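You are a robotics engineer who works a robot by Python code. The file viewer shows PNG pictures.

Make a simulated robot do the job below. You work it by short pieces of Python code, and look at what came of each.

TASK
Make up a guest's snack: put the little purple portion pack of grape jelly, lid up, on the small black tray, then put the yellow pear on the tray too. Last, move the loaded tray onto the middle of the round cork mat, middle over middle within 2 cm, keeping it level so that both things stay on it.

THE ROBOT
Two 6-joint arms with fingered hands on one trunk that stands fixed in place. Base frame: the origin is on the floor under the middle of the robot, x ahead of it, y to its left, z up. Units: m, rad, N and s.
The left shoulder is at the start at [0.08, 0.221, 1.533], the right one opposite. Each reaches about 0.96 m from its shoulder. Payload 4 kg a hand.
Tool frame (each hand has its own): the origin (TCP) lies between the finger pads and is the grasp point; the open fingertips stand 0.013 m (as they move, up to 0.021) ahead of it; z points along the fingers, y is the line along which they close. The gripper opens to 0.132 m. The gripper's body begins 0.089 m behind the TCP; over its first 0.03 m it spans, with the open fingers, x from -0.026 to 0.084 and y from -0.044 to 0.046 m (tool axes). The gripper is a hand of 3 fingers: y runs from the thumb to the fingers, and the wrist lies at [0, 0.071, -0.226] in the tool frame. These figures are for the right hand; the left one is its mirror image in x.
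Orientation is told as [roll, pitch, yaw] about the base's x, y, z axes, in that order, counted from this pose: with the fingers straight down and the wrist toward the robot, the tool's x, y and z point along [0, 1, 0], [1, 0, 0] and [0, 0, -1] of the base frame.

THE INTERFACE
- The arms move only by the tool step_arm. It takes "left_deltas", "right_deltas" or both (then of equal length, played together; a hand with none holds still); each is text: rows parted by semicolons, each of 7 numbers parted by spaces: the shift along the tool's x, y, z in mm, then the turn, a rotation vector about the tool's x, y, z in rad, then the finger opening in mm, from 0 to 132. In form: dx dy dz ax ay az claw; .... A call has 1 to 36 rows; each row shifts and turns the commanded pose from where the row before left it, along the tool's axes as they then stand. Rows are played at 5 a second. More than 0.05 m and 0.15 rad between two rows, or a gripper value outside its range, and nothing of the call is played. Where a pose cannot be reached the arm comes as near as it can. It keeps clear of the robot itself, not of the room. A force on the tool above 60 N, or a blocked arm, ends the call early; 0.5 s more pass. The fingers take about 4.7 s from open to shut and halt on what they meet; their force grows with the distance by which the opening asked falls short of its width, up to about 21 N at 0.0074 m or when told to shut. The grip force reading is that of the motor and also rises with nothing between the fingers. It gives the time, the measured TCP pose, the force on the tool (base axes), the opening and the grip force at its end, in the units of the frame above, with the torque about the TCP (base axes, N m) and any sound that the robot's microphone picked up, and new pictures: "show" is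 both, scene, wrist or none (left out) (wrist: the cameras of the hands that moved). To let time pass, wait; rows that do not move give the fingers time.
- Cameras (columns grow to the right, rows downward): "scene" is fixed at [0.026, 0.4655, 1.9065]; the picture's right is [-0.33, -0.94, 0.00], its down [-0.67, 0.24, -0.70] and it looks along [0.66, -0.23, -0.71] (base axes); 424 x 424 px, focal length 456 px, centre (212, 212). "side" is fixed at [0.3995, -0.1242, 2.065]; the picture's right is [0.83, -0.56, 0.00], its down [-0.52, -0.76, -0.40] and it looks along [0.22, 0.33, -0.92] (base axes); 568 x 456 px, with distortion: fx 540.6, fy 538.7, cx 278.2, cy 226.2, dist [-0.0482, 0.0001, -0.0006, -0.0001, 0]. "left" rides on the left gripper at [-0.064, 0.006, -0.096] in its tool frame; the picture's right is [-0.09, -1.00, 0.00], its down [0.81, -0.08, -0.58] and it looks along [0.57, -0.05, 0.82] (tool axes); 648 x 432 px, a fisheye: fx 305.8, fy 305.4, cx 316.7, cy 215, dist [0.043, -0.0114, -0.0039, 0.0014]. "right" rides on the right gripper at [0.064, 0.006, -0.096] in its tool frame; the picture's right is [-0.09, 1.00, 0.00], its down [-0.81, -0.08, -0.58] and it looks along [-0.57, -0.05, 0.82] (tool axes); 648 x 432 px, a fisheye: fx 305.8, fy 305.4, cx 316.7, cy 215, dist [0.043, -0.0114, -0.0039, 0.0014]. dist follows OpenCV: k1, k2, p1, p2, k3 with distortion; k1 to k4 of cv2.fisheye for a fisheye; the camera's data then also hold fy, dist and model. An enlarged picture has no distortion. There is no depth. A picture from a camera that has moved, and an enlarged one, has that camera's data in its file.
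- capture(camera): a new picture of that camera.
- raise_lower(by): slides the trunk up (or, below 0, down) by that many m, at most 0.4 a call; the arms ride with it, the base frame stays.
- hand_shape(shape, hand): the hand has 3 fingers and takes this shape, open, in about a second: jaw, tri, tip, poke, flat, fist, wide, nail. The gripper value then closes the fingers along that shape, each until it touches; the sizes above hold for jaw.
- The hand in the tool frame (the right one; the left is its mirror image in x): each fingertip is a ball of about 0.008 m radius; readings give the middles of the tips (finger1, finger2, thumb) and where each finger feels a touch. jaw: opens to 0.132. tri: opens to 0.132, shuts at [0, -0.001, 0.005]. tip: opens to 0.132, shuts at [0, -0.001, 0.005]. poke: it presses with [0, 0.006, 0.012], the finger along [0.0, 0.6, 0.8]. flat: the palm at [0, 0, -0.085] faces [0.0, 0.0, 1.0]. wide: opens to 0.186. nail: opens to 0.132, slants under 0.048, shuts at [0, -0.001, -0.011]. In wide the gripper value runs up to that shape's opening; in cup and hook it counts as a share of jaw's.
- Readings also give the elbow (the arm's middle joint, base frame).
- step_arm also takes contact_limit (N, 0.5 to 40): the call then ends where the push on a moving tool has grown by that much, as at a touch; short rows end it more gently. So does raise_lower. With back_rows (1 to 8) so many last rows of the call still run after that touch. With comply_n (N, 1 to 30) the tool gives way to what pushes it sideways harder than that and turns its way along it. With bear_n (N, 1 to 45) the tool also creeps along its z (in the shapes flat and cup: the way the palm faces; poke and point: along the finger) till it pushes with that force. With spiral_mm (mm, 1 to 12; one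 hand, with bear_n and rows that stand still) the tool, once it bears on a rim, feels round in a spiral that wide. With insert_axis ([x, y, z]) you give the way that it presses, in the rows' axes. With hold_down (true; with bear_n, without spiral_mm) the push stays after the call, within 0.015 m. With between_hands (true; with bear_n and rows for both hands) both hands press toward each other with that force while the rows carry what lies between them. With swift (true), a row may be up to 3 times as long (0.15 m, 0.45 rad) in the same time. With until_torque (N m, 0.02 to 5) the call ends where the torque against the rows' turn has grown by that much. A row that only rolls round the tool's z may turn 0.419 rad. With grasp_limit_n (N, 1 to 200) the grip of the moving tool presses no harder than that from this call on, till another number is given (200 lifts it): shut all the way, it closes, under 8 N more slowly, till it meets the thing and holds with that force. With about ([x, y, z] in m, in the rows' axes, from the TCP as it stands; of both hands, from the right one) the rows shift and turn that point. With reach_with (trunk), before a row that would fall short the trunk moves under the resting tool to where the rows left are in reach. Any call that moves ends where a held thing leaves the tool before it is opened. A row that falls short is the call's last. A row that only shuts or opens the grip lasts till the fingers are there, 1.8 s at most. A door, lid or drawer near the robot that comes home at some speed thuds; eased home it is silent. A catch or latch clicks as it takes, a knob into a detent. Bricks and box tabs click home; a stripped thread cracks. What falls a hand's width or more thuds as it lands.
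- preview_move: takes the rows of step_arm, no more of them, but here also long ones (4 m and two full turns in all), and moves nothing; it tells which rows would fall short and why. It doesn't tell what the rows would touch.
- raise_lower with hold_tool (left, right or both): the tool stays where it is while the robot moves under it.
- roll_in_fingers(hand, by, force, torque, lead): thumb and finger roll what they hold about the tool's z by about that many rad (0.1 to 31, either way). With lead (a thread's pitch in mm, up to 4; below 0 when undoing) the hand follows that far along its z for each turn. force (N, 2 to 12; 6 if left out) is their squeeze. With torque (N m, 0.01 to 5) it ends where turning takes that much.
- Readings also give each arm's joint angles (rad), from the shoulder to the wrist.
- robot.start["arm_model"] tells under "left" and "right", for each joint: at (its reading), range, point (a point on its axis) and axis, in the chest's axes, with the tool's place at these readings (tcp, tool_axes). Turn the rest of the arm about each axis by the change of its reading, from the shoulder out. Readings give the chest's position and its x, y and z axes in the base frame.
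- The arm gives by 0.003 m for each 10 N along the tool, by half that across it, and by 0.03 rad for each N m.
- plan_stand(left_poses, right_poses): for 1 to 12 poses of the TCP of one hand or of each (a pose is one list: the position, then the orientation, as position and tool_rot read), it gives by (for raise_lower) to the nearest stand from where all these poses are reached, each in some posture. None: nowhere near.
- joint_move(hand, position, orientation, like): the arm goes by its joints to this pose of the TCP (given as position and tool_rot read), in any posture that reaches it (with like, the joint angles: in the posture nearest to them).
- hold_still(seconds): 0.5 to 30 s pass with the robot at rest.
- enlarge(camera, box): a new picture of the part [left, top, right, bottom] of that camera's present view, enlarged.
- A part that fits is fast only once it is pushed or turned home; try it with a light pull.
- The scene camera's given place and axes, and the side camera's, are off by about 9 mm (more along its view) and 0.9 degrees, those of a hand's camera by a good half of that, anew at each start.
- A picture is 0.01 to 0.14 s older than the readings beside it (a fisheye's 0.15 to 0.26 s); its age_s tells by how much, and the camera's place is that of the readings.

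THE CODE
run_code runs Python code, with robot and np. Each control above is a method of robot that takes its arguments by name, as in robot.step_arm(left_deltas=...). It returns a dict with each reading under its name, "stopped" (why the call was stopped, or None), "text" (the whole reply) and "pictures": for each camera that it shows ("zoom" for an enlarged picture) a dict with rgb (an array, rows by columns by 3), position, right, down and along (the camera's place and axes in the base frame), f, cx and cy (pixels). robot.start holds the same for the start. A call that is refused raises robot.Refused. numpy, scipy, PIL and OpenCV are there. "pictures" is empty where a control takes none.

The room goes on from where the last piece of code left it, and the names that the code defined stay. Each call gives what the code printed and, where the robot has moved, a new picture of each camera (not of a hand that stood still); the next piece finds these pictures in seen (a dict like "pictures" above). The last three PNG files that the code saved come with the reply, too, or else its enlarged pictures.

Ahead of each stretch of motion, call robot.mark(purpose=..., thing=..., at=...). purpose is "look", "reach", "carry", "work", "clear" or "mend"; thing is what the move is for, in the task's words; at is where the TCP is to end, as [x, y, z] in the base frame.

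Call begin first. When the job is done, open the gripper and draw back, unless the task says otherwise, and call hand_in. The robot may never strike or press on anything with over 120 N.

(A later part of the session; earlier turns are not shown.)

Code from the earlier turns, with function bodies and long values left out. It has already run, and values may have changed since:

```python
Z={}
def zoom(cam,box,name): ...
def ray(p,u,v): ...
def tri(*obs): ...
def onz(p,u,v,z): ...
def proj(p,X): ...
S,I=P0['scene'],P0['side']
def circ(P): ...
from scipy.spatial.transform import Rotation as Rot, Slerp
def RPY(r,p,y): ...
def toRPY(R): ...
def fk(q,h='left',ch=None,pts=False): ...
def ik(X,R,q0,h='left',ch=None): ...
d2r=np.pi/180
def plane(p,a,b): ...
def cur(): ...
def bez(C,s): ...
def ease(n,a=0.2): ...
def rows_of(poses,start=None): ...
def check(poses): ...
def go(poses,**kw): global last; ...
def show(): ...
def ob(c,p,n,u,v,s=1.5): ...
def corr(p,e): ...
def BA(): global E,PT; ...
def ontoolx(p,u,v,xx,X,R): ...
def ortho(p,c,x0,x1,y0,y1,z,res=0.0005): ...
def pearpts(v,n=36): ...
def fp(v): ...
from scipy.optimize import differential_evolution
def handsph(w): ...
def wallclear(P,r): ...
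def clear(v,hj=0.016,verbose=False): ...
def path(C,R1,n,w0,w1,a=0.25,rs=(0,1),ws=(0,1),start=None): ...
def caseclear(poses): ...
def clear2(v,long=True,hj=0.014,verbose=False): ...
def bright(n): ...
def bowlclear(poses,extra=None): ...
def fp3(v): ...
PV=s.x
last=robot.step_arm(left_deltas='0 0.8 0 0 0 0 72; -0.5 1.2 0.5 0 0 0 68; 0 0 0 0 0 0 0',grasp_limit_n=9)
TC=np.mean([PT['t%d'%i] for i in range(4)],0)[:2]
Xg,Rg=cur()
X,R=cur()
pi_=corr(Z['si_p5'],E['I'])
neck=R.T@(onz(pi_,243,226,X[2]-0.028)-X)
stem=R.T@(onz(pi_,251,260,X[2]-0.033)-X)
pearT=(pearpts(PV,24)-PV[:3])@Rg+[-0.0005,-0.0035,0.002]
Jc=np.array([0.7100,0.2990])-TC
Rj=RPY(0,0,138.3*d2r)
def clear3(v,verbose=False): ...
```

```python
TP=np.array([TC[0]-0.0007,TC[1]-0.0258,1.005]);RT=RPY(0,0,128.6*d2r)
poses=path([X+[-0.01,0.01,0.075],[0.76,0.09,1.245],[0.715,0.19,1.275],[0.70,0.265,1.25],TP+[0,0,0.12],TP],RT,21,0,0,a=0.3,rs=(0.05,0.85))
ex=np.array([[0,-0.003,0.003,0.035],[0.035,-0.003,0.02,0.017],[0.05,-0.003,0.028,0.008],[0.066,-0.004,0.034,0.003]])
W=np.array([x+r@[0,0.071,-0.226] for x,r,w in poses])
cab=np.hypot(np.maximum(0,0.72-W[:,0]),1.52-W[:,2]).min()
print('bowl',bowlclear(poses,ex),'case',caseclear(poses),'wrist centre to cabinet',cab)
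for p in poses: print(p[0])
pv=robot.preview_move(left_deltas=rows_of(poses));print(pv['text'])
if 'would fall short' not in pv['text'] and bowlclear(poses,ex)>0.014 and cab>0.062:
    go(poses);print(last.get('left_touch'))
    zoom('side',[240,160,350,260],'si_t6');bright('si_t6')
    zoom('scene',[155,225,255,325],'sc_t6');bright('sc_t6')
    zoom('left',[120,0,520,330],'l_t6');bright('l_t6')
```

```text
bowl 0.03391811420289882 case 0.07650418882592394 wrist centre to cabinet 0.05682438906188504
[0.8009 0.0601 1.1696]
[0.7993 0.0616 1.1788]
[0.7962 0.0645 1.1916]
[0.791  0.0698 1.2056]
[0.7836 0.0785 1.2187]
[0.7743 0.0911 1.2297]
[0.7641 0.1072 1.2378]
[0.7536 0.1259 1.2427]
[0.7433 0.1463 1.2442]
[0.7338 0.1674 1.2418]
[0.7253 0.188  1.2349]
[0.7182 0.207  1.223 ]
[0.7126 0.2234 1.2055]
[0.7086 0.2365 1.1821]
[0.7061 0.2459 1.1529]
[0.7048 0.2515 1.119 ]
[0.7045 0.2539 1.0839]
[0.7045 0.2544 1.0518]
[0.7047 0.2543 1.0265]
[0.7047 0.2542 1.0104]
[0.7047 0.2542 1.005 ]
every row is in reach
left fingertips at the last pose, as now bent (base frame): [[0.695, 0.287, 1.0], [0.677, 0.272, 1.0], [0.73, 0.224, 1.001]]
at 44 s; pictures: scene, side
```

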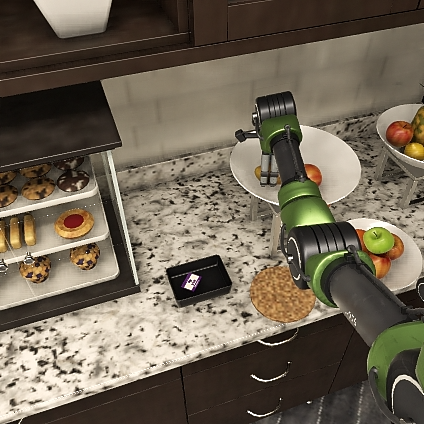

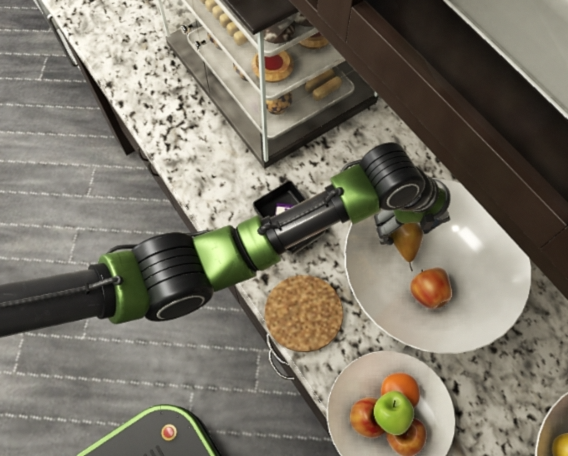

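```python
poses=path([X+[-0.015,0.008,0.06],[0.75,0.085,1.228],[0.708,0.185,1.255],[0.70,0.265,1.24],TP+[0,0,0.115],TP],RT,21,0,0,a=0.3,rs=(0.05,0.85))
W=np.array([x+r@[0,0.071,-0.226] for x,r,w in poses])
cab=np.hypot(np.maximum(0,0.72-W[:,0]),1.52-W[:,2]).min()
print('bowl',bowlclear(poses,ex),'case',caseclear(poses),'wrist centre to cabinet',cab)
pv=robot.preview_move(left_deltas=rows_of(poses));print(pv['text'])
if 'would fall short' not in pv['text'] and bowlclear(poses,ex)>0.014 and cab>0.062:
    go(poses);print(last.get('left_touch'))
    zoom('side',[240,160,350,260],'si_t6');bright('si_t6')
    zoom('scene',[155,225,255,325],'sc_t6');bright('sc_t6')
    zoom('left',[120,0,520,330],'l_t6');bright('l_t6')
```

```text
bowl 0.019399195925104994 case 0.07653149451757449 wrist centre to cabinet 0.07299832196720446
every row is in reach
left fingertips at the last pose, as now bent (base frame): [[0.696, 0.287, 1.0], [0.677, 0.272, 1.0], [0.731, 0.224, 1.001]]
stopped None
time 49.3
left_position [0.7077, 0.2532, 1.0064]
left_tool_rot [-0.006, -0.002, 2.247]
left_ft_force [-0.5, 0.4, -1.0]
left_ft_torque [0.0, 0.0, 0.0]
left_grip_width 0.0541
left_gripper_force 8.9
left_fingertips [[-0.0125, 0.0321, 0.0049], [0.0117, 0.032, 0.0053], [0.0, -0.0386, 0.0043]]
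left_joint angles [0.147, 0.593, 0.0, 1.063, 0.609, -1.304, 2.04]
chest position [0.0039, 0.0005, 1.5318]
left_touch [[-0.0088, 0.0257, 0.0054], [0.0093, 0.0259, 0.005], [0.0019, -0.0332, 0.0054]]
left joints allow a turn about the tool's z of [0.873, -0.698]
[[-0.0088, 0.0257, 0.0054], [0.0093, 0.0259, 0.005], [0.0019, -0.0332, 0.0054]]
si_t6 {'position': array([ 0.3995, -0.1242,  2.065 ]), 'right': array([ 0.8263, -0.5633,  0.    ]), 'down': array([-0.5172, -0.7586, -0.3963]), 'along': array([ 0.2232,  0.3274, -0.9181]), 'f': 2439.0, 'cx': 208.0, 'cy': 299.9, 'age_s': 0.046, 'rgb': (453, 568, 3)}
sc_t6 {'position': array([0.026 , 0.4655, 1.9065]), 'right': array([-0.332 , -0.9433,  0.    ]), 'down': array([-0.6734,  0.237 , -0.7003]), 'along': array([ 0.6606, -0.2325, -0.7139]), 'f': 1934.2, 'cx': 241.7, 'cy': -55.1, 'age_s': 0.028, 'rgb': (424, 424, 3)}
l_t6 {'position': array([0.7526, 0.2976, 1.1021]), 'right': array([ 0.6971, -0.7171, -0.0021]), 'down': array([-0.5882, -0.5733,  0.5704]), 'along': array([-0.4102, -0.3963, -0.8213]), 'f': 350.9, 'cx': 316.2, 'cy': 419.0, 'age_s': 0.192, 'rgb': (648, 648, 3)}
at 49 s; pictures: scene, left, side, si_t6.png, sc_t6.png, l_t6.png
```

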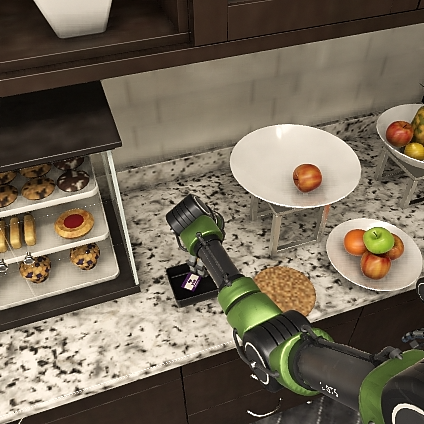

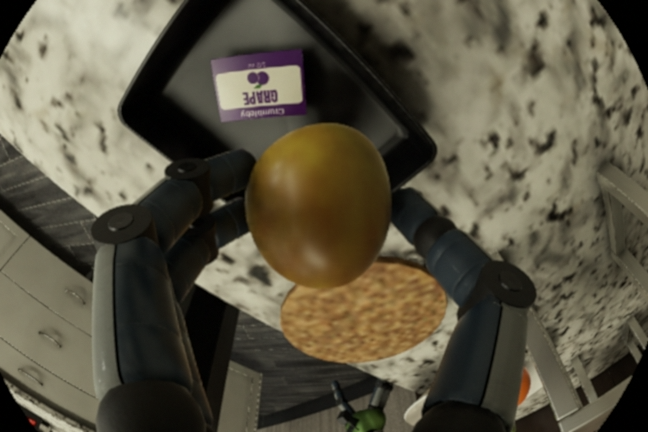

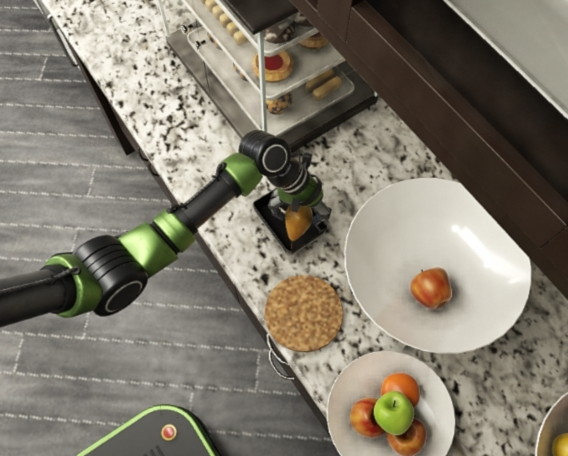

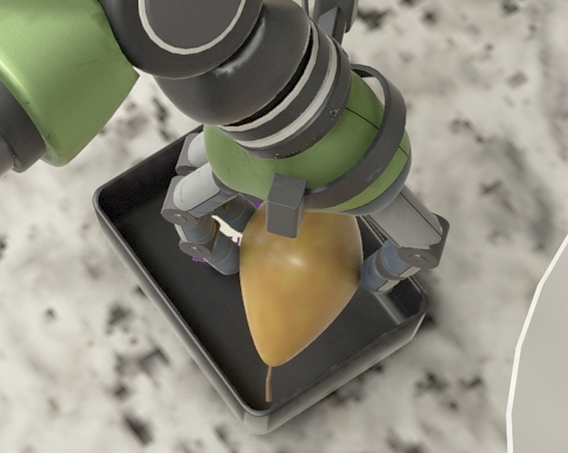

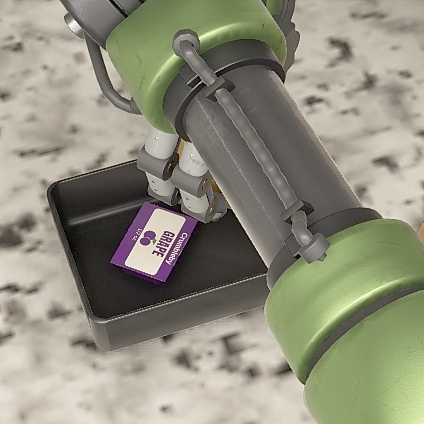

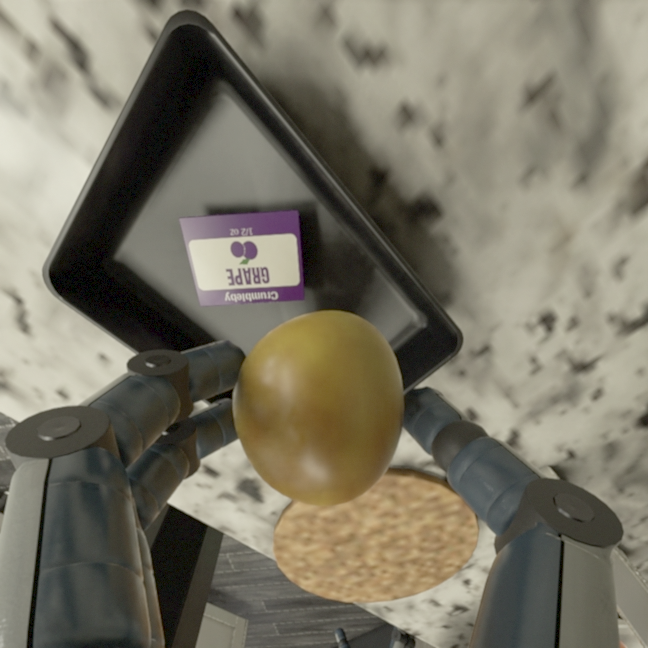

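```python
pl=corr(Z['l_t6'],E['L'])
for n,(u,v) in [('t0',(187,9)),('t1',(463,340)),('t3',(43,275)),('left edge',(107,143)),('far edge',(335,174)),('right edge',(432,372)),('near edge',(100,324))]: print(n,onz(pl,u,v,0.959))
c=np.array([onz(pl,u,v,0.938) for u,v in [(179,218),(299,210),(305,300),(199,306)]]);print(c,c.mean(0))
X,R=cur()
T=np.array([0.7050,0.2542])
if np.linalg.norm(c.mean(0)[:2]-[0.710,0.299])<0.004:
    zs=[1.001,0.996,0.991,0.986,0.981,0.976,0.971,0.967,0.964,0.962,0.960,0.958,0.956,0.954,0.952]
    poses=[(np.r_[X[:2]+(T-X[:2])*min(1,(i+1)/3),z],R,0) for i,z in enumerate(zs)]
    go(poses,contact_limit=2.0);print(last.get('left_touch'))
    zoom('side',[240,160,350,260],'si_t7');bright('si_t7')
    zoom('scene',[155,225,255,325],'sc_t7');bright('sc_t7')
    zoom('left',[100,0,540,380],'l_t7');bright('l_t7')
```

```text
t0 [0.7579 0.3524 0.959 ]
t1 [0.7579 0.2101 0.959 ]
t3 [0.6561 0.3546 0.959 ]
left edge [0.7135 0.3551 0.959 ]
far edge [0.7604 0.2946 0.959 ]
right edge [0.7389 0.2069 0.959 ]
near edge [0.6527 0.3294 0.959 ]
[[0.705  0.3301 0.938 ]
 [0.7422 0.2959 0.938 ]
 [0.717  0.269  0.938 ]
 [0.6796 0.3035 0.938 ]] [0.7109 0.2996 0.938 ]
stopped stopped in row 15 (left hand): the force on the tool changed by as much as was asked; the commanded pose now lies on the row's line, as far along as the tool got
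time 52.8
left_position [0.7048, 0.2553, 0.9548]
left_tool_rot [-0.006, 0.0, 2.248]
left_ft_force [0.8, -0.2, -1.4]
left_ft_torque [0.0, 0.03, 0.03]
left_grip_width 0.0541
left_gripper_force 8.3
left_fingertips [[-0.0125, 0.0321, 0.0049], [0.0117, 0.032, 0.0053], [0.0, -0.0386, 0.0043]]
left_joint angles [0.152, 0.606, 0.0, 0.894, 0.641, -1.18, 1.939]
chest position [0.0041, 0.0006, 1.5318]
left_touch [[-0.0101, 0.0263, 0.0047], [0.0084, 0.0266, 0.0046], [0.0024, -0.0323, 0.0047]]
left joints allow a turn about the tool's z of [0.524, -0.873]
stopped in row 15 (left hand) the force on the tool changed by as much as was asked; the commanded pose now lies on the row's line, as far along as the tool got
[[-0.0101, 0.0263, 0.0047], [0.0084, 0.0266, 0.0046], [0.0024, -0.0323, 0.0047]]
si_t7 {'position': array([ 0.3995, -0.1242,  2.065 ]), 'right': array([ 0.8263, -0.5633,  0.    ]), 'down': array([-0.5172, -0.7586, -0.3963]), 'along': array([ 0.2232,  0.3274, -0.9181]), 'f': 2439.0, 'cx': 208.0, 'cy': 299.9, 'age_s': 0.052, 'rgb': (453, 568, 3)}
sc_t7 {'position': array([0.026 , 0.4655, 1.9065]), 'right': array([-0.332 , -0.9433,  0.    ]), 'down': array([-0.6734,  0.237 , -0.7003]), 'along': array([ 0.6606, -0.2325, -0.7139]), 'f': 1934.2, 'cx': 241.7, 'cy': -55.1, 'age_s': 0.034, 'rgb': (424, 424, 3)}
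l_t7 {'position': array([0.7494, 0.2997, 1.0519]), 'right': array([ 0.697 , -0.717 , -0.0013]), 'down': array([-0.5884, -0.573 ,  0.5705]), 'along': array([-0.4098, -0.3968, -0.8213]), 'f': 304.8, 'cx': 316.3, 'cy': 372.6, 'age_s': 0.198, 'rgb': (648, 648, 3)}
at 53 s; pictures: scene, left, side, si_t7.png, sc_t7.png, l_t7.png
```

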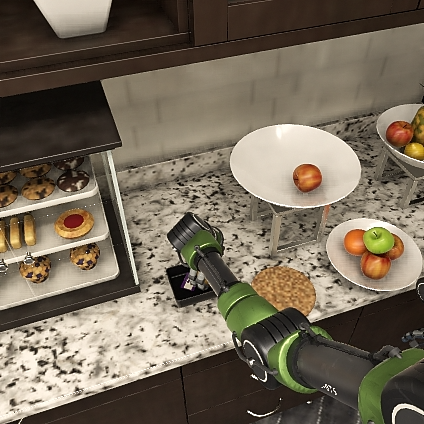

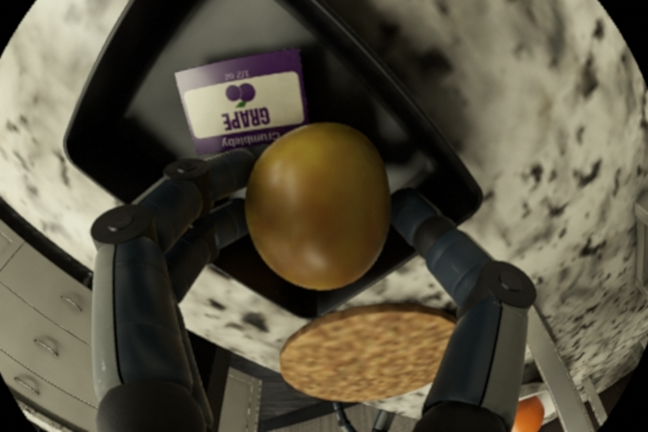

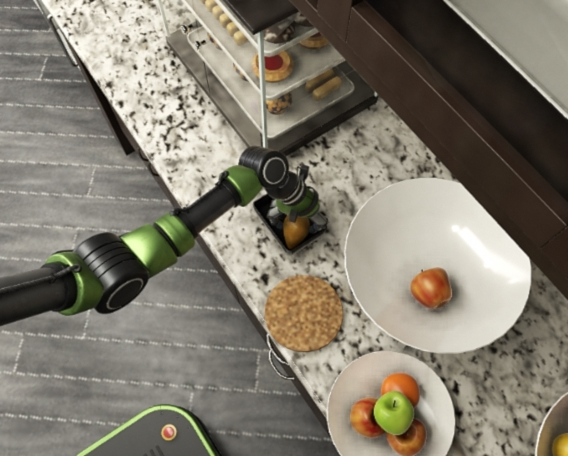

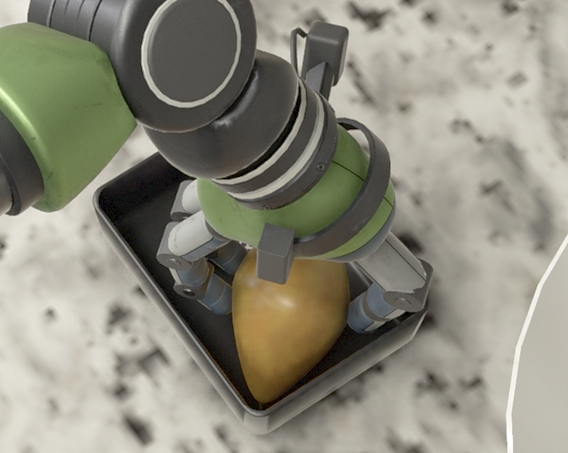

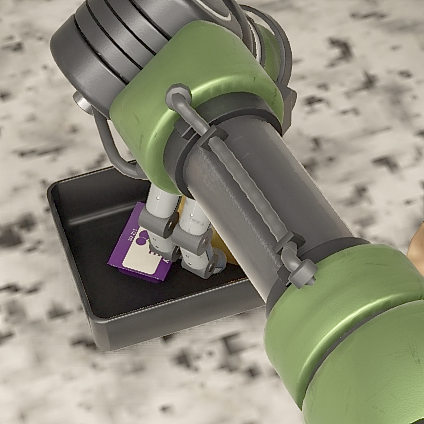

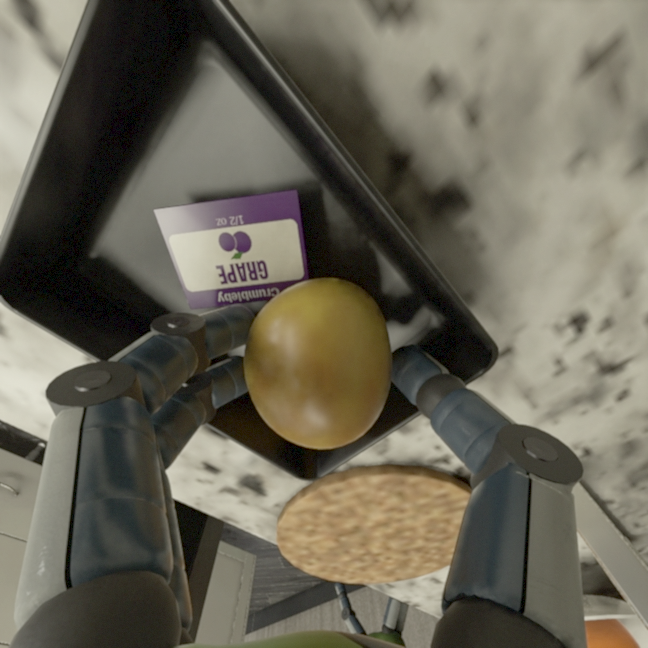

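```python
X,R=cur()
robot.mark(purpose='clear',thing='yellow pear',at=(X+[0,0,0.036]).tolist())
sh=R@[0,-0.001,0]
go([(X+[0,0,-0.0007],R,0),(X+[0,0,-0.0007],R,69),(X+sh+[0,0,0.004],R,70),(X+sh+[0,0,0.013],R,72),(X+sh+[0,0,0.025],R,77),(X+sh+[0,0,0.036],R,83)])
print(last.get('left_touch'))
zoom('side',[240,160,350,260],'si_t8');bright('si_t8')
zoom('left',[100,0,540,380],'l_t8');bright('l_t8')
zoom('side',[250,260,470,456],'si_plate')
```

```text
stopped None
time 55.2
left_position [0.7044, 0.254, 0.9904]
left_tool_rot [-0.007, -0.002, 2.249]
left_ft_force [0.5, 0.7, -0.2]
left_ft_torque [-0.04, 0.01, 0.04]
left_grip_width 0.082
left_gripper_force 0.0
left_fingertips [[-0.0117, 0.0489, 0.0045], [0.0119, 0.0493, 0.0046], [0.0006, -0.0495, 0.0042]]
left_joint angles [0.148, 0.586, 0.0, 1.028, 0.616, -1.271, 2.014]
chest position [0.0035, 0.0004, 1.5318]
left joints allow a turn about the tool's z of [0.873, -0.698]
None
si_t8 {'position': array([ 0.3995, -0.1242,  2.065 ]), 'right': array([ 0.8263, -0.5633,  0.    ]), 'down': array([-0.5172, -0.7586, -0.3963]), 'along': array([ 0.2232,  0.3274, -0.9181]), 'f': 2439.0, 'cx': 208.0, 'cy': 299.9, 'age_s': 0.04, 'rgb': (453, 568, 3)}
l_t8 {'position': array([0.7502, 0.2973, 1.087 ]), 'right': array([ 0.6965, -0.7175,  0.0009]), 'down': array([-0.5901, -0.5721,  0.5697]), 'along': array([-0.4083, -0.3973, -0.8219]), 'f': 304.8, 'cx': 316.3, 'cy': 372.6, 'age_s': 0.218, 'rgb': (648, 648, 3)}
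si_plate {'position': array([ 0.3995, -0.1242,  2.065 ]), 'right': array([ 0.8263, -0.5633,  0.    ]), 'down': array([-0.5172, -0.7586, -0.3963]), 'along': array([ 0.2232,  0.3274, -0.9181]), 'f': 1221.5, 'cx': 95.9, 'cy': -76.8, 'age_s': 0.04, 'rgb': (453, 568, 3)}
at 55 s; pictures: scene, left, side, si_t8.png, l_t8.png, si_plate.png
```

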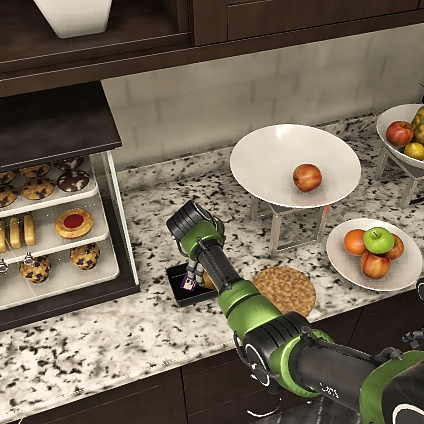

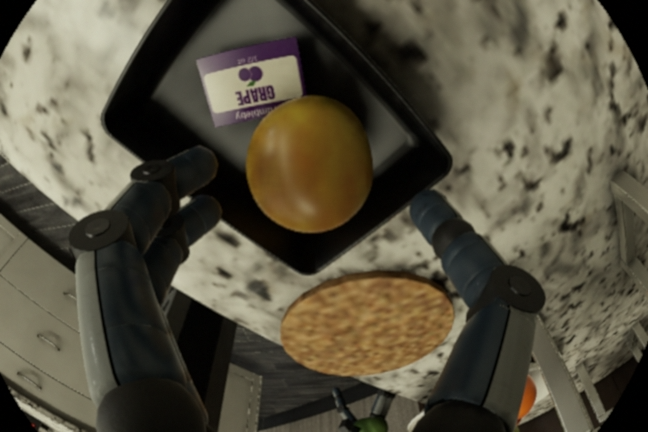

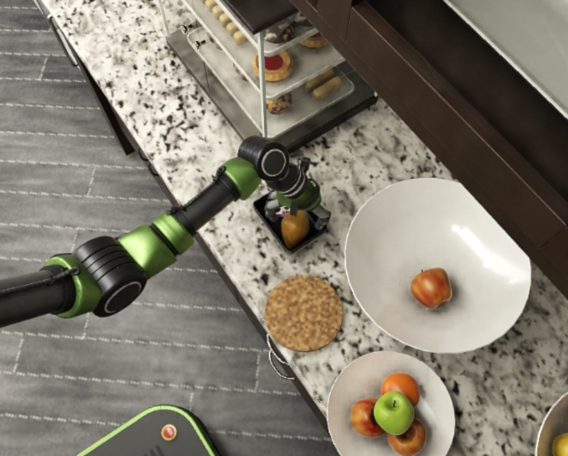

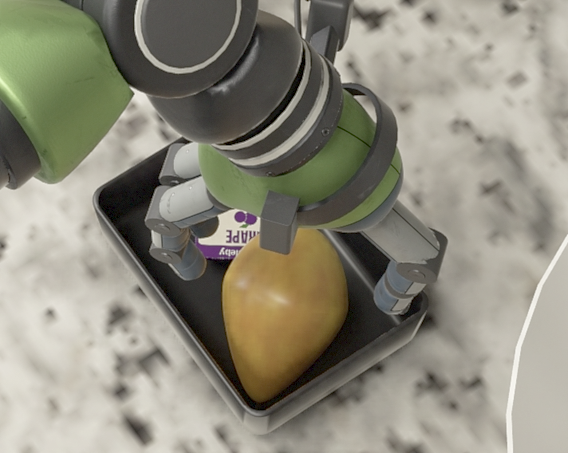

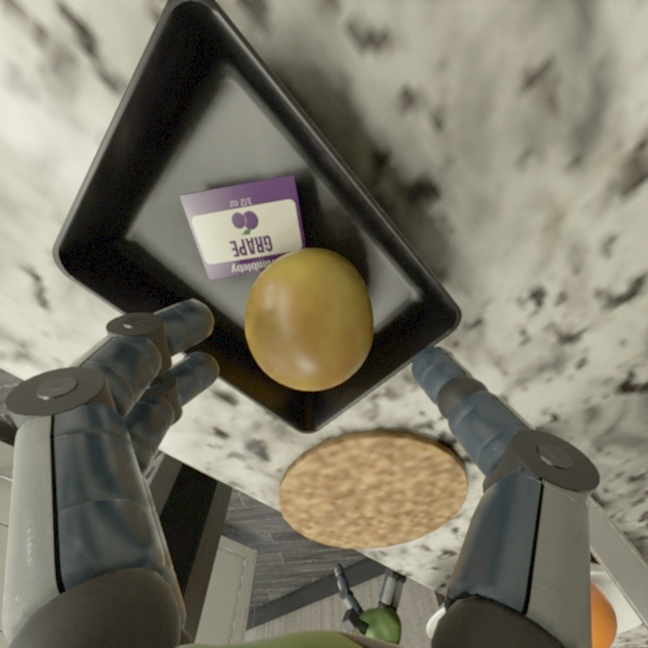

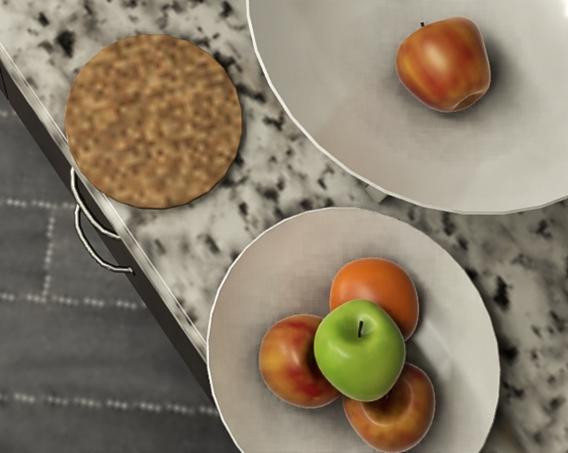

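```python
pm=corr(Z['si_mat'],E['I']);sm=corr(Z['sc_mat'],E['S'])
mI=[(278,47),(400,89),(462,229),(410,355),(278,410),(150,360),(92,229),(150,95)]
mS=[(47,200),(70,125),(185,76),(290,112),(358,215),(330,290),(225,335),(110,300)]
for z in(0.922,0.926,0.93):
    print(z,circ(np.array([onz(pm,*q,z) for q in mI])),circ(np.array([onz(sm,*q,z) for q in mS])))
pp_=corr(Z['si_plate'],E['I']);Sc=corr(S,E['S'])
for z in(0.95,0.97,0.99):
    print('plate',z,circ(np.array([onz(pp_,*q,z) for q in [(206,350),(240,255),(335,207),(450,255),(499,370),(485,435),(222,425)]]))[:2],circ(np.array([onz(Sc,u/2,v/2,z) for u,v in [(652,495),(680,448),(725,437),(810,465),(843,525),(780,581),(690,555)]]))[:2])
print('stand legs',onz(Sc,547/2,511/2,0.92),onz(Sc,634/2,485/2,0.92))
MC=circ(np.array([onz(pm,*q,0.926) for q in mI]))[0];print(MC)
TC=np.array([0.7060,0.2805])
RG=Rot.from_rotvec([-12*d2r,0,0]).as_matrix()@RPY(0,0,179.8*d2r)
G=np.array([TC[0],0.266,0.950]);print('wrist',G+RG@[0,0.071,-0.226])
X,R=cur()
poses=path([[0.705,0.258,0.998],[0.706,0.266,0.998],G+[0,0,0.04],G+[0,0,0.03],G],RG,15,83,132,a=0.25,rs=(0,0.68))
poses=[(x,r,min(132,83+6*(i+1))) for i,(x,r,w) in enumerate(poses)]
M=np.r_[MC+(G[:2]-TC),G[2]+0.006]
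carry=path([G+[0,0,0.04],G+[-0.03,-0.04,0.045],M+[0.01,0.03,0.04],M+[0,0,0.035],M],RG,16,0,0,start=(G,RG))
check(poses+carry)
for x,r,w in poses:
    H=handsph(w/1000);P=H[:,:3]@r.T+x
    l=np.c_[abs(P[:,:2]-TC)-[0.055,0.075],P[:,2]-0.96];print(round((np.linalg.norm(np.maximum(l,0),axis=1)-H[:,3]).min(),4),end=' ')
print(bowlclear(poses+carry),caseclear(poses+carry))
print(robot.preview_move(left_deltas=rows_of(poses+carry))['text'])
```

```text
0.922 (array([0.6093, 0.0873]), np.float64(0.08480138511346556), np.float64(0.0007702659313179053)) (array([0.6119, 0.0834]), np.float64(0.08466080399467776), np.float64(0.000978545089964747))
0.926 (array([0.6086, 0.0865]), np.float64(0.08450492190330831), np.float64(0.0007675731037141273)) (array([0.6096, 0.0849]), np.float64(0.08431944325545128), np.float64(0.0009745994993311952))
0.93 (array([0.6078, 0.0858]), np.float64(0.08420845869315068), np.float64(0.0007648802761103427)) (array([0.6072, 0.0865]), np.float64(0.08397808251622729), np.float64(0.0009706539086975681))
plate 0.95 (array([ 0.6244, -0.1844]), np.float64(0.12594931420343028)) (array([ 0.6332, -0.194 ]), np.float64(0.1260818132594145))
plate 0.97 (array([ 0.6204, -0.1834]), np.float64(0.12369251019848626)) (array([ 0.6206, -0.1802]), np.float64(0.12346611422117593))
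plate 0.99 (array([ 0.6163, -0.1823]), np.float64(0.12143570619354413)) (array([ 0.608 , -0.1664]), np.float64(0.1208504151829345))
stand legs [0.7333 0.0538 0.92  ] [ 0.7355 -0.0832  0.92  ]
[0.6086 0.0865]
wrist [0.635  0.3132 1.171 ]
[0.7045 0.2543 0.991 ] [ -0.   0. 130.] 89 [ 0.15  0.59  1.01  0.61 -1.26  2.03] wr [0.659 0.308 1.217]  
[0.7046 0.2554 0.9925] [  1.   0. 134.] 95 [ 0.15  0.59  1.03  0.6  -1.23  2.09] wr [0.657 0.31  1.218]  
[0.7048 0.2572 0.9941] [  2.   1. 139.] 101 [ 0.16  0.58  1.04  0.59 -1.2   2.18] wr [0.654 0.312 1.219]  
[0.7051 0.2592 0.9951] [  3.   1. 145.] 107 [ 0.16  0.57  1.06  0.56 -1.17  2.29] wr [0.651 0.313 1.219]  
[0.7054 0.261  0.9951] [  5.   1. 151.] 113 [ 0.16  0.56  1.07  0.54 -1.13  2.4 ] wr [0.648 0.315 1.218]  
[0.7056 0.2626 0.9941] [  7.   1. 157.] 119 [ 0.17  0.55  1.09  0.5  -1.09  2.51] wr [0.645 0.316 1.216]  
[0.7057 0.2639 0.9922] [  8.   1. 163.] 125 [ 0.17  0.54  1.09  0.46 -1.05  2.62] wr [0.643 0.316 1.214]  
[0.7058 0.2648 0.9894] [ 10.   1. 169.] 131 [ 0.17  0.53  1.1   0.42 -1.02  2.74] wr [0.64  0.315 1.211]  
[0.7059 0.2654 0.9856] [ 11.   0. 175.] 132 [ 0.17  0.52  1.1   0.37 -0.98  2.86] wr [0.637 0.314 1.207]  
[0.706  0.2658 0.9808] [ 12.   0. 180.] 132 [ 0.16  0.52  1.1   0.33 -0.96  2.95] wr [0.635 0.313 1.201]  
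[0.706  0.2659 0.9746] [ 12.   0. 180.] 132 [ 0.16  0.52  1.07  0.33 -0.94  2.94] wr [0.635 0.313 1.195]  
[0.706 0.266 0.967] [ 12.   0. 180.] 132 [ 0.16  0.52  1.05  0.34 -0.92  2.93] wr [0.635 0.313 1.188]  
[0.706  0.266  0.9589] [ 12.   0. 180.] 132 [ 0.16  0.53  1.02  0.35 -0.89  2.92] wr [0.635 0.313 1.18 ]  
[0.706  0.266  0.9525] [ 12.   0. 180.] 132 [ 0.16  0.53  0.99  0.35 -0.87  2.91] wr [0.635 0.313 1.173]  
[0.706 0.266 0.95 ] [ 12.   0. 180.] 132 [ 0.16  0.53  0.98  0.35 -0.86  2.91] wr [0.635 0.313 1.171]  
[0.7059 0.2659 0.9529] [ 12.   0. 180.] 0 [ 0.16  0.53  1.    0.35 -0.87  2.91] wr [0.635 0.313 1.174]  
[0.705  0.2646 0.9603] [ 12.   0. 180.] 0 [ 0.16  0.52  1.03  0.34 -0.9   2.93] wr [0.634 0.312 1.181]  
[0.7018 0.2596 0.9695] [ 12.   0. 180.] 0 [ 0.15  0.5   1.09  0.33 -0.93  2.95] wr [0.631 0.307 1.19 ]  
[0.6952 0.249  0.9778] [ 12.   0. 180.] 0 [ 0.14  0.47  1.16  0.31 -0.97  2.99] wr [0.625 0.296 1.198]  
[0.6861 0.2331 0.9838] [ 12.   0. 180.] 0 [ 0.11  0.44  1.23  0.28 -1.    3.03] wr [0.615 0.28  1.204]  [6]
[0.6752 0.213  0.9879] [ 12.   0. 180.] 0 [ 0.07  0.4   1.3   0.25 -1.02  3.08] wr [0.605 0.26  1.209]  [6]
[0.6632 0.1901 0.9903] [ 12.   0. 180.] 0 [ 0.03  0.36  1.37  0.21 -1.03  3.14] wr [0.593 0.237 1.211]  [6]
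[0.651  0.1659 0.9913] [ 12.   0. 180.] 0 [-0.02  0.33  1.42  0.18 -1.04  3.2 ] wr [0.58  0.213 1.212]  [6]
[0.6394 0.1419 0.9909] [ 12.   0. 180.] 0 [-0.07  0.3   1.46  0.14 -1.05  3.26] wr [0.569 0.189 1.211]  [6]
[0.6291 0.1198 0.989 ] [ 12.   0. 180.] 0 [-0.11  0.27  1.49  0.1  -1.05  3.31] wr [0.558 0.167 1.21 ]  [6]
[0.6207 0.101  0.9856] [ 12.   0. 180.] 0 [-0.15  0.26  1.51  0.07 -1.04  3.36] wr [0.55  0.148 1.206]  [6]
[0.6144 0.0866 0.9804] [ 12.   0. 180.] 0 [-0.19  0.24  1.51  0.05 -1.03  3.39] wr [0.544 0.134 1.201]  [6]
[0.6106 0.0772 0.9731] [ 12.   0. 180.] 0 [-0.21  0.24  1.49  0.03 -1.01  3.42] wr [0.54  0.124 1.194]  [6]
[0.609  0.0731 0.9651] [ 12.   0. 180.] 0 [-0.22  0.24  1.47  0.02 -0.98  3.43] wr [0.538 0.12  1.186]  [6]
[0.6086 0.0721 0.9585] [ 12.   0. 180.] 0 [-0.22  0.23  1.46  0.02 -0.97  3.43] wr [0.538 0.119 1.179]  [6]
[0.6086 0.072  0.956 ] [ 12.   0. 180.] 0 [-0.22  0.23  1.45  0.02 -0.96  3.43] wr [0.538 0.119 1.177]  [6]
0.018 0.019 0.0199 0.0201 0.0195 0.0184 0.0179 0.0182 0.0173 0.0152 0.0123 0.0107 0.0089 0.0072 0.0064 0.05545124674400086 0.06180456700134196
left hand would fall short: row 21, 22, 23, 24, 25, 26, 27 (row 21: joint 6 at its end (1 is at the shoulder); short by 0.025 m and 0.0 rad; another posture of the arm reaches the last pose; with reach_with the robot looks for a place from which the rows are in reach)
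left fingertips at the last pose, as now bent (base frame): [[0.56, 0.084, 0.951], [0.559, 0.06, 0.956], [0.658, 0.071, 0.954]]
at 55 s; pictures: scene, side
```

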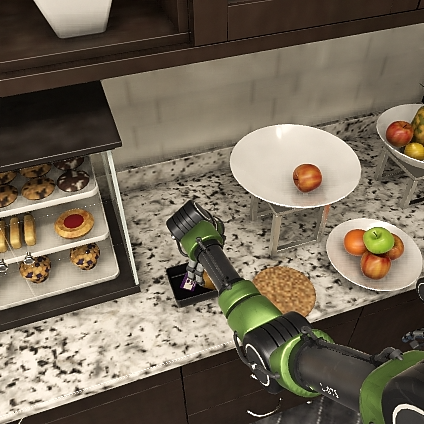

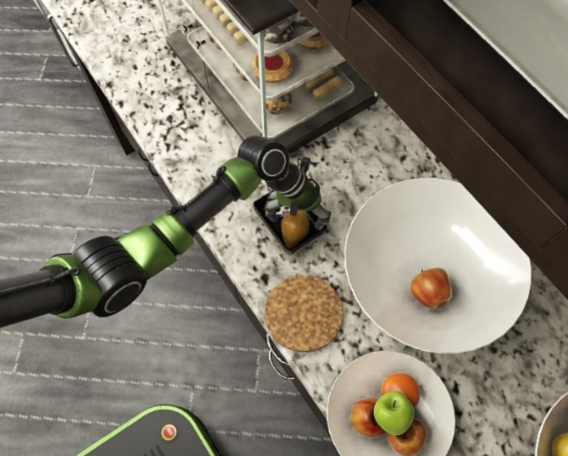

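```python
MC=np.array([0.6083,0.0860])
RG=Rot.from_rotvec([-9*d2r,0,0]).as_matrix()@RPY(0,0,179.8*d2r)
G=np.array([TC[0],0.267,0.950])
poses=path([[0.705,0.258,0.998],[0.706,0.266,0.998],G+[0,0,0.04],G+[0,0,0.03],G],RG,15,83,132,a=0.25,rs=(0,0.72))
poses=[(x,r,min(132,83+6*(i+1))) for i,(x,r,w) in enumerate(poses)]
Rz=Rot.from_rotvec([0,0,-22*d2r]).as_matrix()
M=np.r_[MC+(Rz[:2,:2]@(G[:2]-TC)),G[2]+0.008]
carry=path([G+[0,0,0.04],G+[-0.03,-0.04,0.045],M+[0.01,0.03,0.04],M+[0,0,0.035],M],Rz@RG,16,0,0,start=(G,RG),rs=(0.03,0.82))
check(poses[8:]+carry)
print(bowlclear(poses+carry),caseclear(poses+carry))
pv=robot.preview_move(left_deltas=rows_of(poses+carry));print(pv['text'])
if 'would fall short' not in pv['text']:
    robot.mark(purpose='reach',thing='small black tray',at=G.tolist())
    go(poses);print(last.get('left_touch'))
    zoom('side',[240,160,350,260],'si_t9');bright('si_t9')
    zoom('scene',[155,225,255,325],'sc_t9');bright('sc_t9')
    zoom('left',[90,0,550,380],'l_t9');bright('l_t9')
```

```text
[0.7059 0.2661 0.9856] [  8.   1. 173.] 132 [ 0.15  0.52  1.11  0.34 -0.99  2.82] wr [0.638 0.305 1.209]  
[0.706  0.2666 0.9808] [  9.   0. 179.] 132 [ 0.15  0.51  1.11  0.28 -0.96  2.94] wr [0.636 0.303 1.204]  
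[0.706  0.2669 0.9746] [  9.   0. 180.] 132 [ 0.15  0.51  1.09  0.27 -0.94  2.97] wr [0.635 0.302 1.197]  
[0.706 0.267 0.967] [  9.   0. 180.] 132 [ 0.15  0.52  1.07  0.27 -0.91  2.96] wr [0.635 0.303 1.19 ]  
[0.706  0.267  0.9589] [  9.   0. 180.] 132 [ 0.15  0.52  1.04  0.28 -0.89  2.95] wr [0.635 0.303 1.182]  
[0.706  0.267  0.9525] [  9.   0. 180.] 132 [ 0.15  0.52  1.01  0.28 -0.87  2.94] wr [0.635 0.303 1.175]  
[0.706 0.267 0.95 ] [  9.   0. 180.] 132 [ 0.15  0.52  1.    0.29 -0.86  2.94] wr [0.635 0.303 1.173]  
[0.7059 0.2669 0.9529] [  9.   0. 180.] 0 [ 0.15  0.52  1.01  0.28 -0.87  2.94] wr [0.635 0.302 1.176]  
[0.705  0.2656 0.9604] [  9.   0. 179.] 0 [ 0.15  0.52  1.04  0.29 -0.9   2.93] wr [0.635 0.302 1.183]  
[0.7017 0.2606 0.9696] [  9.   0. 177.] 0 [ 0.14  0.5   1.09  0.3  -0.94  2.92] wr [0.633 0.299 1.192]  
[0.6949 0.25   0.9779] [  9.   0. 175.] 0 [ 0.13  0.48  1.15  0.31 -0.98  2.9 ] wr [0.627 0.291 1.201]  
[0.6854 0.2341 0.9841] [  9.   0. 173.] 0 [ 0.1   0.45  1.22  0.31 -1.02  2.9 ] wr [0.619 0.278 1.207]  
[0.6739 0.2141 0.9884] [  9.   0. 171.] 0 [ 0.07  0.41  1.29  0.31 -1.05  2.9 ] wr [0.61  0.26  1.211]  
[0.6613 0.1913 0.991 ] [  9.   0. 169.] 0 [ 0.04  0.38  1.35  0.3  -1.08  2.91] wr [0.599 0.24  1.214]  
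[0.6484 0.1671 0.9923] [  9.   0. 167.] 0 [-0.01  0.35  1.4   0.3  -1.1   2.93] wr [0.588 0.218 1.215]  
[0.636  0.1432 0.9921] [  9.   0. 165.] 0 [-0.05  0.32  1.44  0.29 -1.11  2.94] wr [0.577 0.196 1.215]  
[0.625  0.1212 0.9905] [  9.   0. 162.] 0 [-0.09  0.3   1.47  0.29 -1.11  2.94] wr [0.568 0.176 1.213]  
[0.616  0.1024 0.9873] [  9.   0. 160.] 0 [-0.13  0.28  1.48  0.29 -1.11  2.94] wr [0.561 0.159 1.21 ]  
[0.6094 0.088  0.9822] [  9.   0. 158.] 0 [-0.15  0.27  1.48  0.3  -1.1   2.93] wr [0.557 0.147 1.205]  
[0.6053 0.0787 0.9751] [  9.   0. 158.] 0 [-0.17  0.27  1.47  0.29 -1.08  2.93] wr [0.553 0.138 1.198]  
[0.6036 0.0746 0.9671] [  9.   0. 158.] 0 [-0.18  0.26  1.45  0.29 -1.05  2.94] wr [0.551 0.134 1.19 ]  
[0.6033 0.0736 0.9605] [  9.   0. 158.] 0 [-0.19  0.26  1.43  0.29 -1.04  2.93] wr [0.551 0.133 1.183]  
[0.6032 0.0735 0.958 ] [  9.   0. 158.] 0 [-0.19  0.26  1.42  0.29 -1.03  2.93] wr [0.551 0.133 1.181]  
0.049230126180187905 0.06474682179019094
every row is in reach
left fingertips at the last pose, as now bent (base frame): [[0.562, 0.103, 0.953], [0.553, 0.081, 0.957], [0.649, 0.055, 0.956]]
stopped None
time 58.5
left_position [0.708, 0.2682, 0.9508]
left_tool_rot [0.161, 0.002, 3.132]
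left_ft_force [0.4, -0.3, 0.0]
left_ft_torque [-0.02, 0.0, -0.02]
left_grip_width 0.1319
left_gripper_force 0.1
left_fingertips [[-0.0113, 0.0737, 0.0053], [0.0124, 0.0747, 0.0059], [-0.0003, -0.0749, 0.0042]]
left_joint angles [0.148, 0.518, 0.0, 1.014, 0.293, -0.867, 2.93]
chest position [0.0035, 0.0004, 1.5318]
left joints allow a turn about the tool's z of [1.222, 0.0]
None
si_t9 {'position': array([ 0.3995, -0.1242,  2.065 ]), 'right': array([ 0.8263, -0.5633,  0.    ]), 'down': array([-0.5172, -0.7586, -0.3963]), 'along': array([ 0.2232,  0.3274, -0.9181]), 'f': 2439.0, 'cx': 208.0, 'cy': 299.9, 'age_s': 0.053, 'rgb': (453, 568, 3)}
sc_t9 {'position': array([0.026 , 0.4655, 1.9065]), 'right': array([-0.332 , -0.9433,  0.    ]), 'down': array([-0.6734,  0.237 , -0.7003]), 'along': array([ 0.6606, -0.2325, -0.7139]), 'f': 1934.2, 'cx': 241.7, 'cy': -55.1, 'age_s': 0.035, 'rgb': (424, 424, 3)}
l_t9 {'position': array([0.702 , 0.3459, 1.0351]), 'right': array([ 0.9964,  0.0835, -0.0121]), 'down': array([ 0.0683, -0.7131,  0.6977]), 'along': array([ 0.0498, -0.696 , -0.7162]), 'f': 284.3, 'cx': 316.3, 'cy': 371.0, 'age_s': 0.198, 'rgb': (648, 648, 3)}
at 59 s; pictures: scene, left, side, si_t9.png, sc_t9.png, l_t9.png
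```

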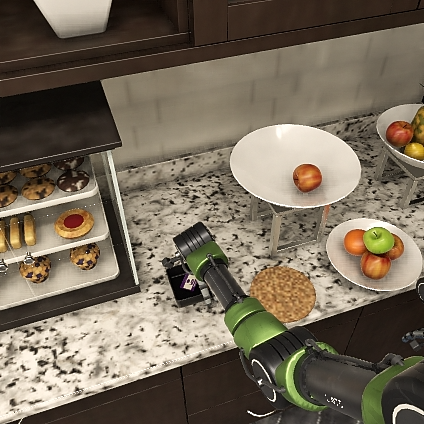

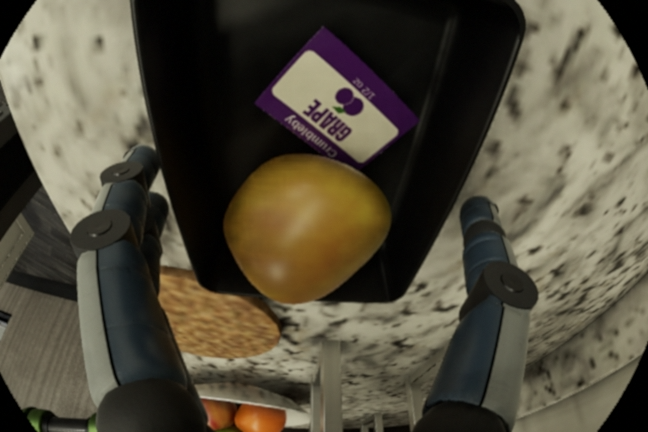

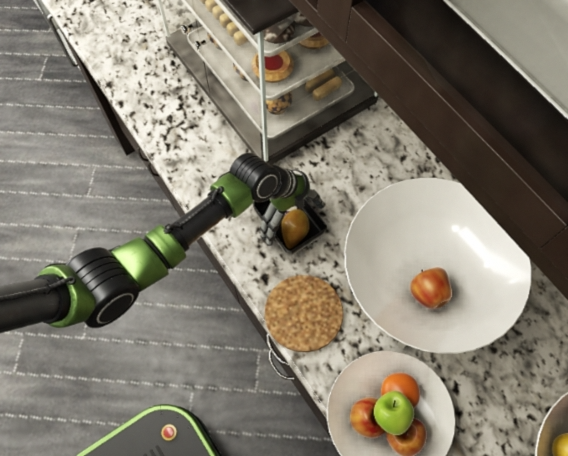

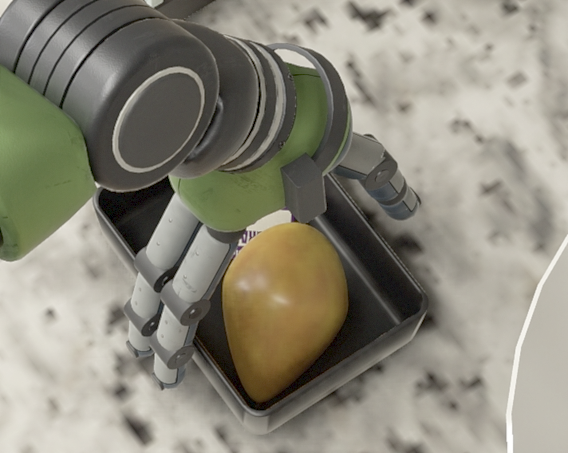

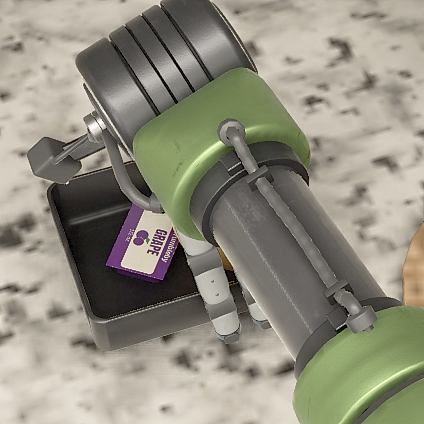

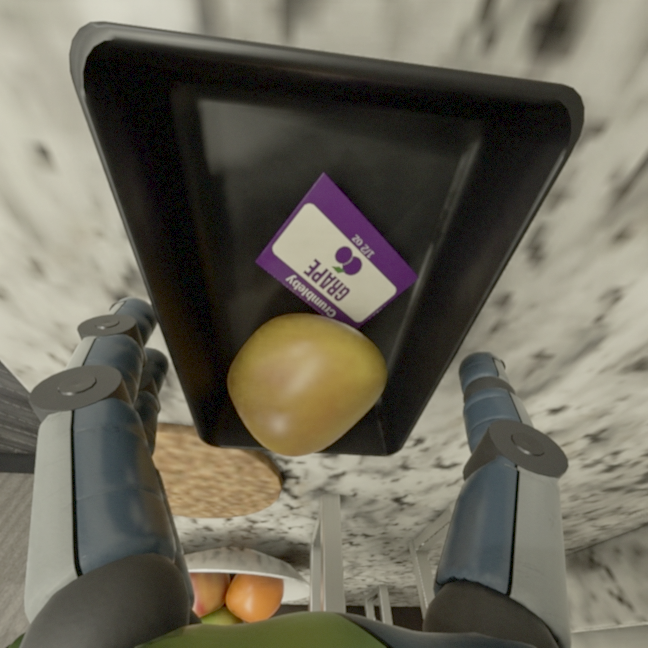

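```python
pl=corr(Z['l_t9'],E['L'])
for n,(u,v) in [('near',(115,200)),('near',(175,370)),('far',(540,205)),('far',(440,385)),('left',(330,50)),('right',(360,455))]: print(n,onz(pl,u,v,0.959))
last=robot.step_arm(left_deltas='0.5 1.2 1.0 0 0 0 126; 0 0 0 0 0 0 0',grasp_limit_n=14);show()
X,R=cur()
print([None if t is None else R@np.array(t)+X for t in last.get('left_touch',[])])
zoom('side',[240,160,350,260],'si_t10');bright('si_t10')
zoom('scene',[155,225,255,325],'sc_t10');bright('sc_t10')
zoom('left',[90,0,550,380],'l_t10');bright('l_t10')
```

```text
near [0.6529 0.3265 0.959 ]
near [0.6524 0.2669 0.959 ]
far [0.7595 0.3345 0.959 ]
far [0.76   0.2679 0.959 ]
left [0.7037 0.3559 0.959 ]
right [0.7378 0.2089 0.959 ]
stopped None
time 60.7
left_position [0.7052, 0.2671, 0.9513]
left_tool_rot [0.159, 0.001, 3.132]
left_ft_force [0.9, 0.5, 0.7]
left_ft_torque [-0.06, 0.05, -0.01]
left_grip_width 0.1044
left_gripper_force 13.8
left_fingertips [[-0.0118, 0.0616, 0.0054], [0.0119, 0.0608, 0.0052], [-0.0012, -0.0597, 0.0034]]
left_joint angles [0.148, 0.515, 0.0, 1.023, 0.291, -0.873, 2.932]
chest position [0.0037, 0.0005, 1.5318]
left_touch [[-0.0111, 0.0547, 0.0047], [0.0124, 0.0553, 0.0052], [0.0001, -0.0524, -0.0051]]
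left joints allow a turn about the tool's z of [1.222, 0.0]
[array([0.6506, 0.2778, 0.9448]), array([0.6498, 0.2546, 0.9481]), array([0.7576, 0.2673, 0.9564])]
si_t10 {'position': array([ 0.3995, -0.1242,  2.065 ]), 'right': array([ 0.8263, -0.5633,  0.    ]), 'down': array([-0.5172, -0.7586, -0.3963]), 'along': array([ 0.2232,  0.3274, -0.9181]), 'f': 2439.0, 'cx': 208.0, 'cy': 299.9, 'age_s': 0.034, 'rgb': (453, 568, 3)}
sc_t10 {'position': array([0.026 , 0.4655, 1.9065]), 'right': array([-0.332 , -0.9433,  0.    ]), 'down': array([-0.6734,  0.237 , -0.7003]), 'along': array([ 0.6606, -0.2325, -0.7139]), 'f': 1934.2, 'cx': 241.7, 'cy': -55.1, 'age_s': 0.049, 'rgb': (424, 424, 3)}
l_t10 {'position': array([0.7001, 0.3449, 1.0358]), 'right': array([ 0.9964,  0.083 , -0.0141]), 'down': array([ 0.0693, -0.7133,  0.6975]), 'along': array([ 0.0478, -0.6959, -0.7166]), 'f': 284.3, 'cx': 316.3, 'cy': 371.0, 'age_s': 0.212, 'rgb': (648, 648, 3)}
at 61 s; pictures: scene, left, side, si_t10.png, sc_t10.png, l_t10.png
```

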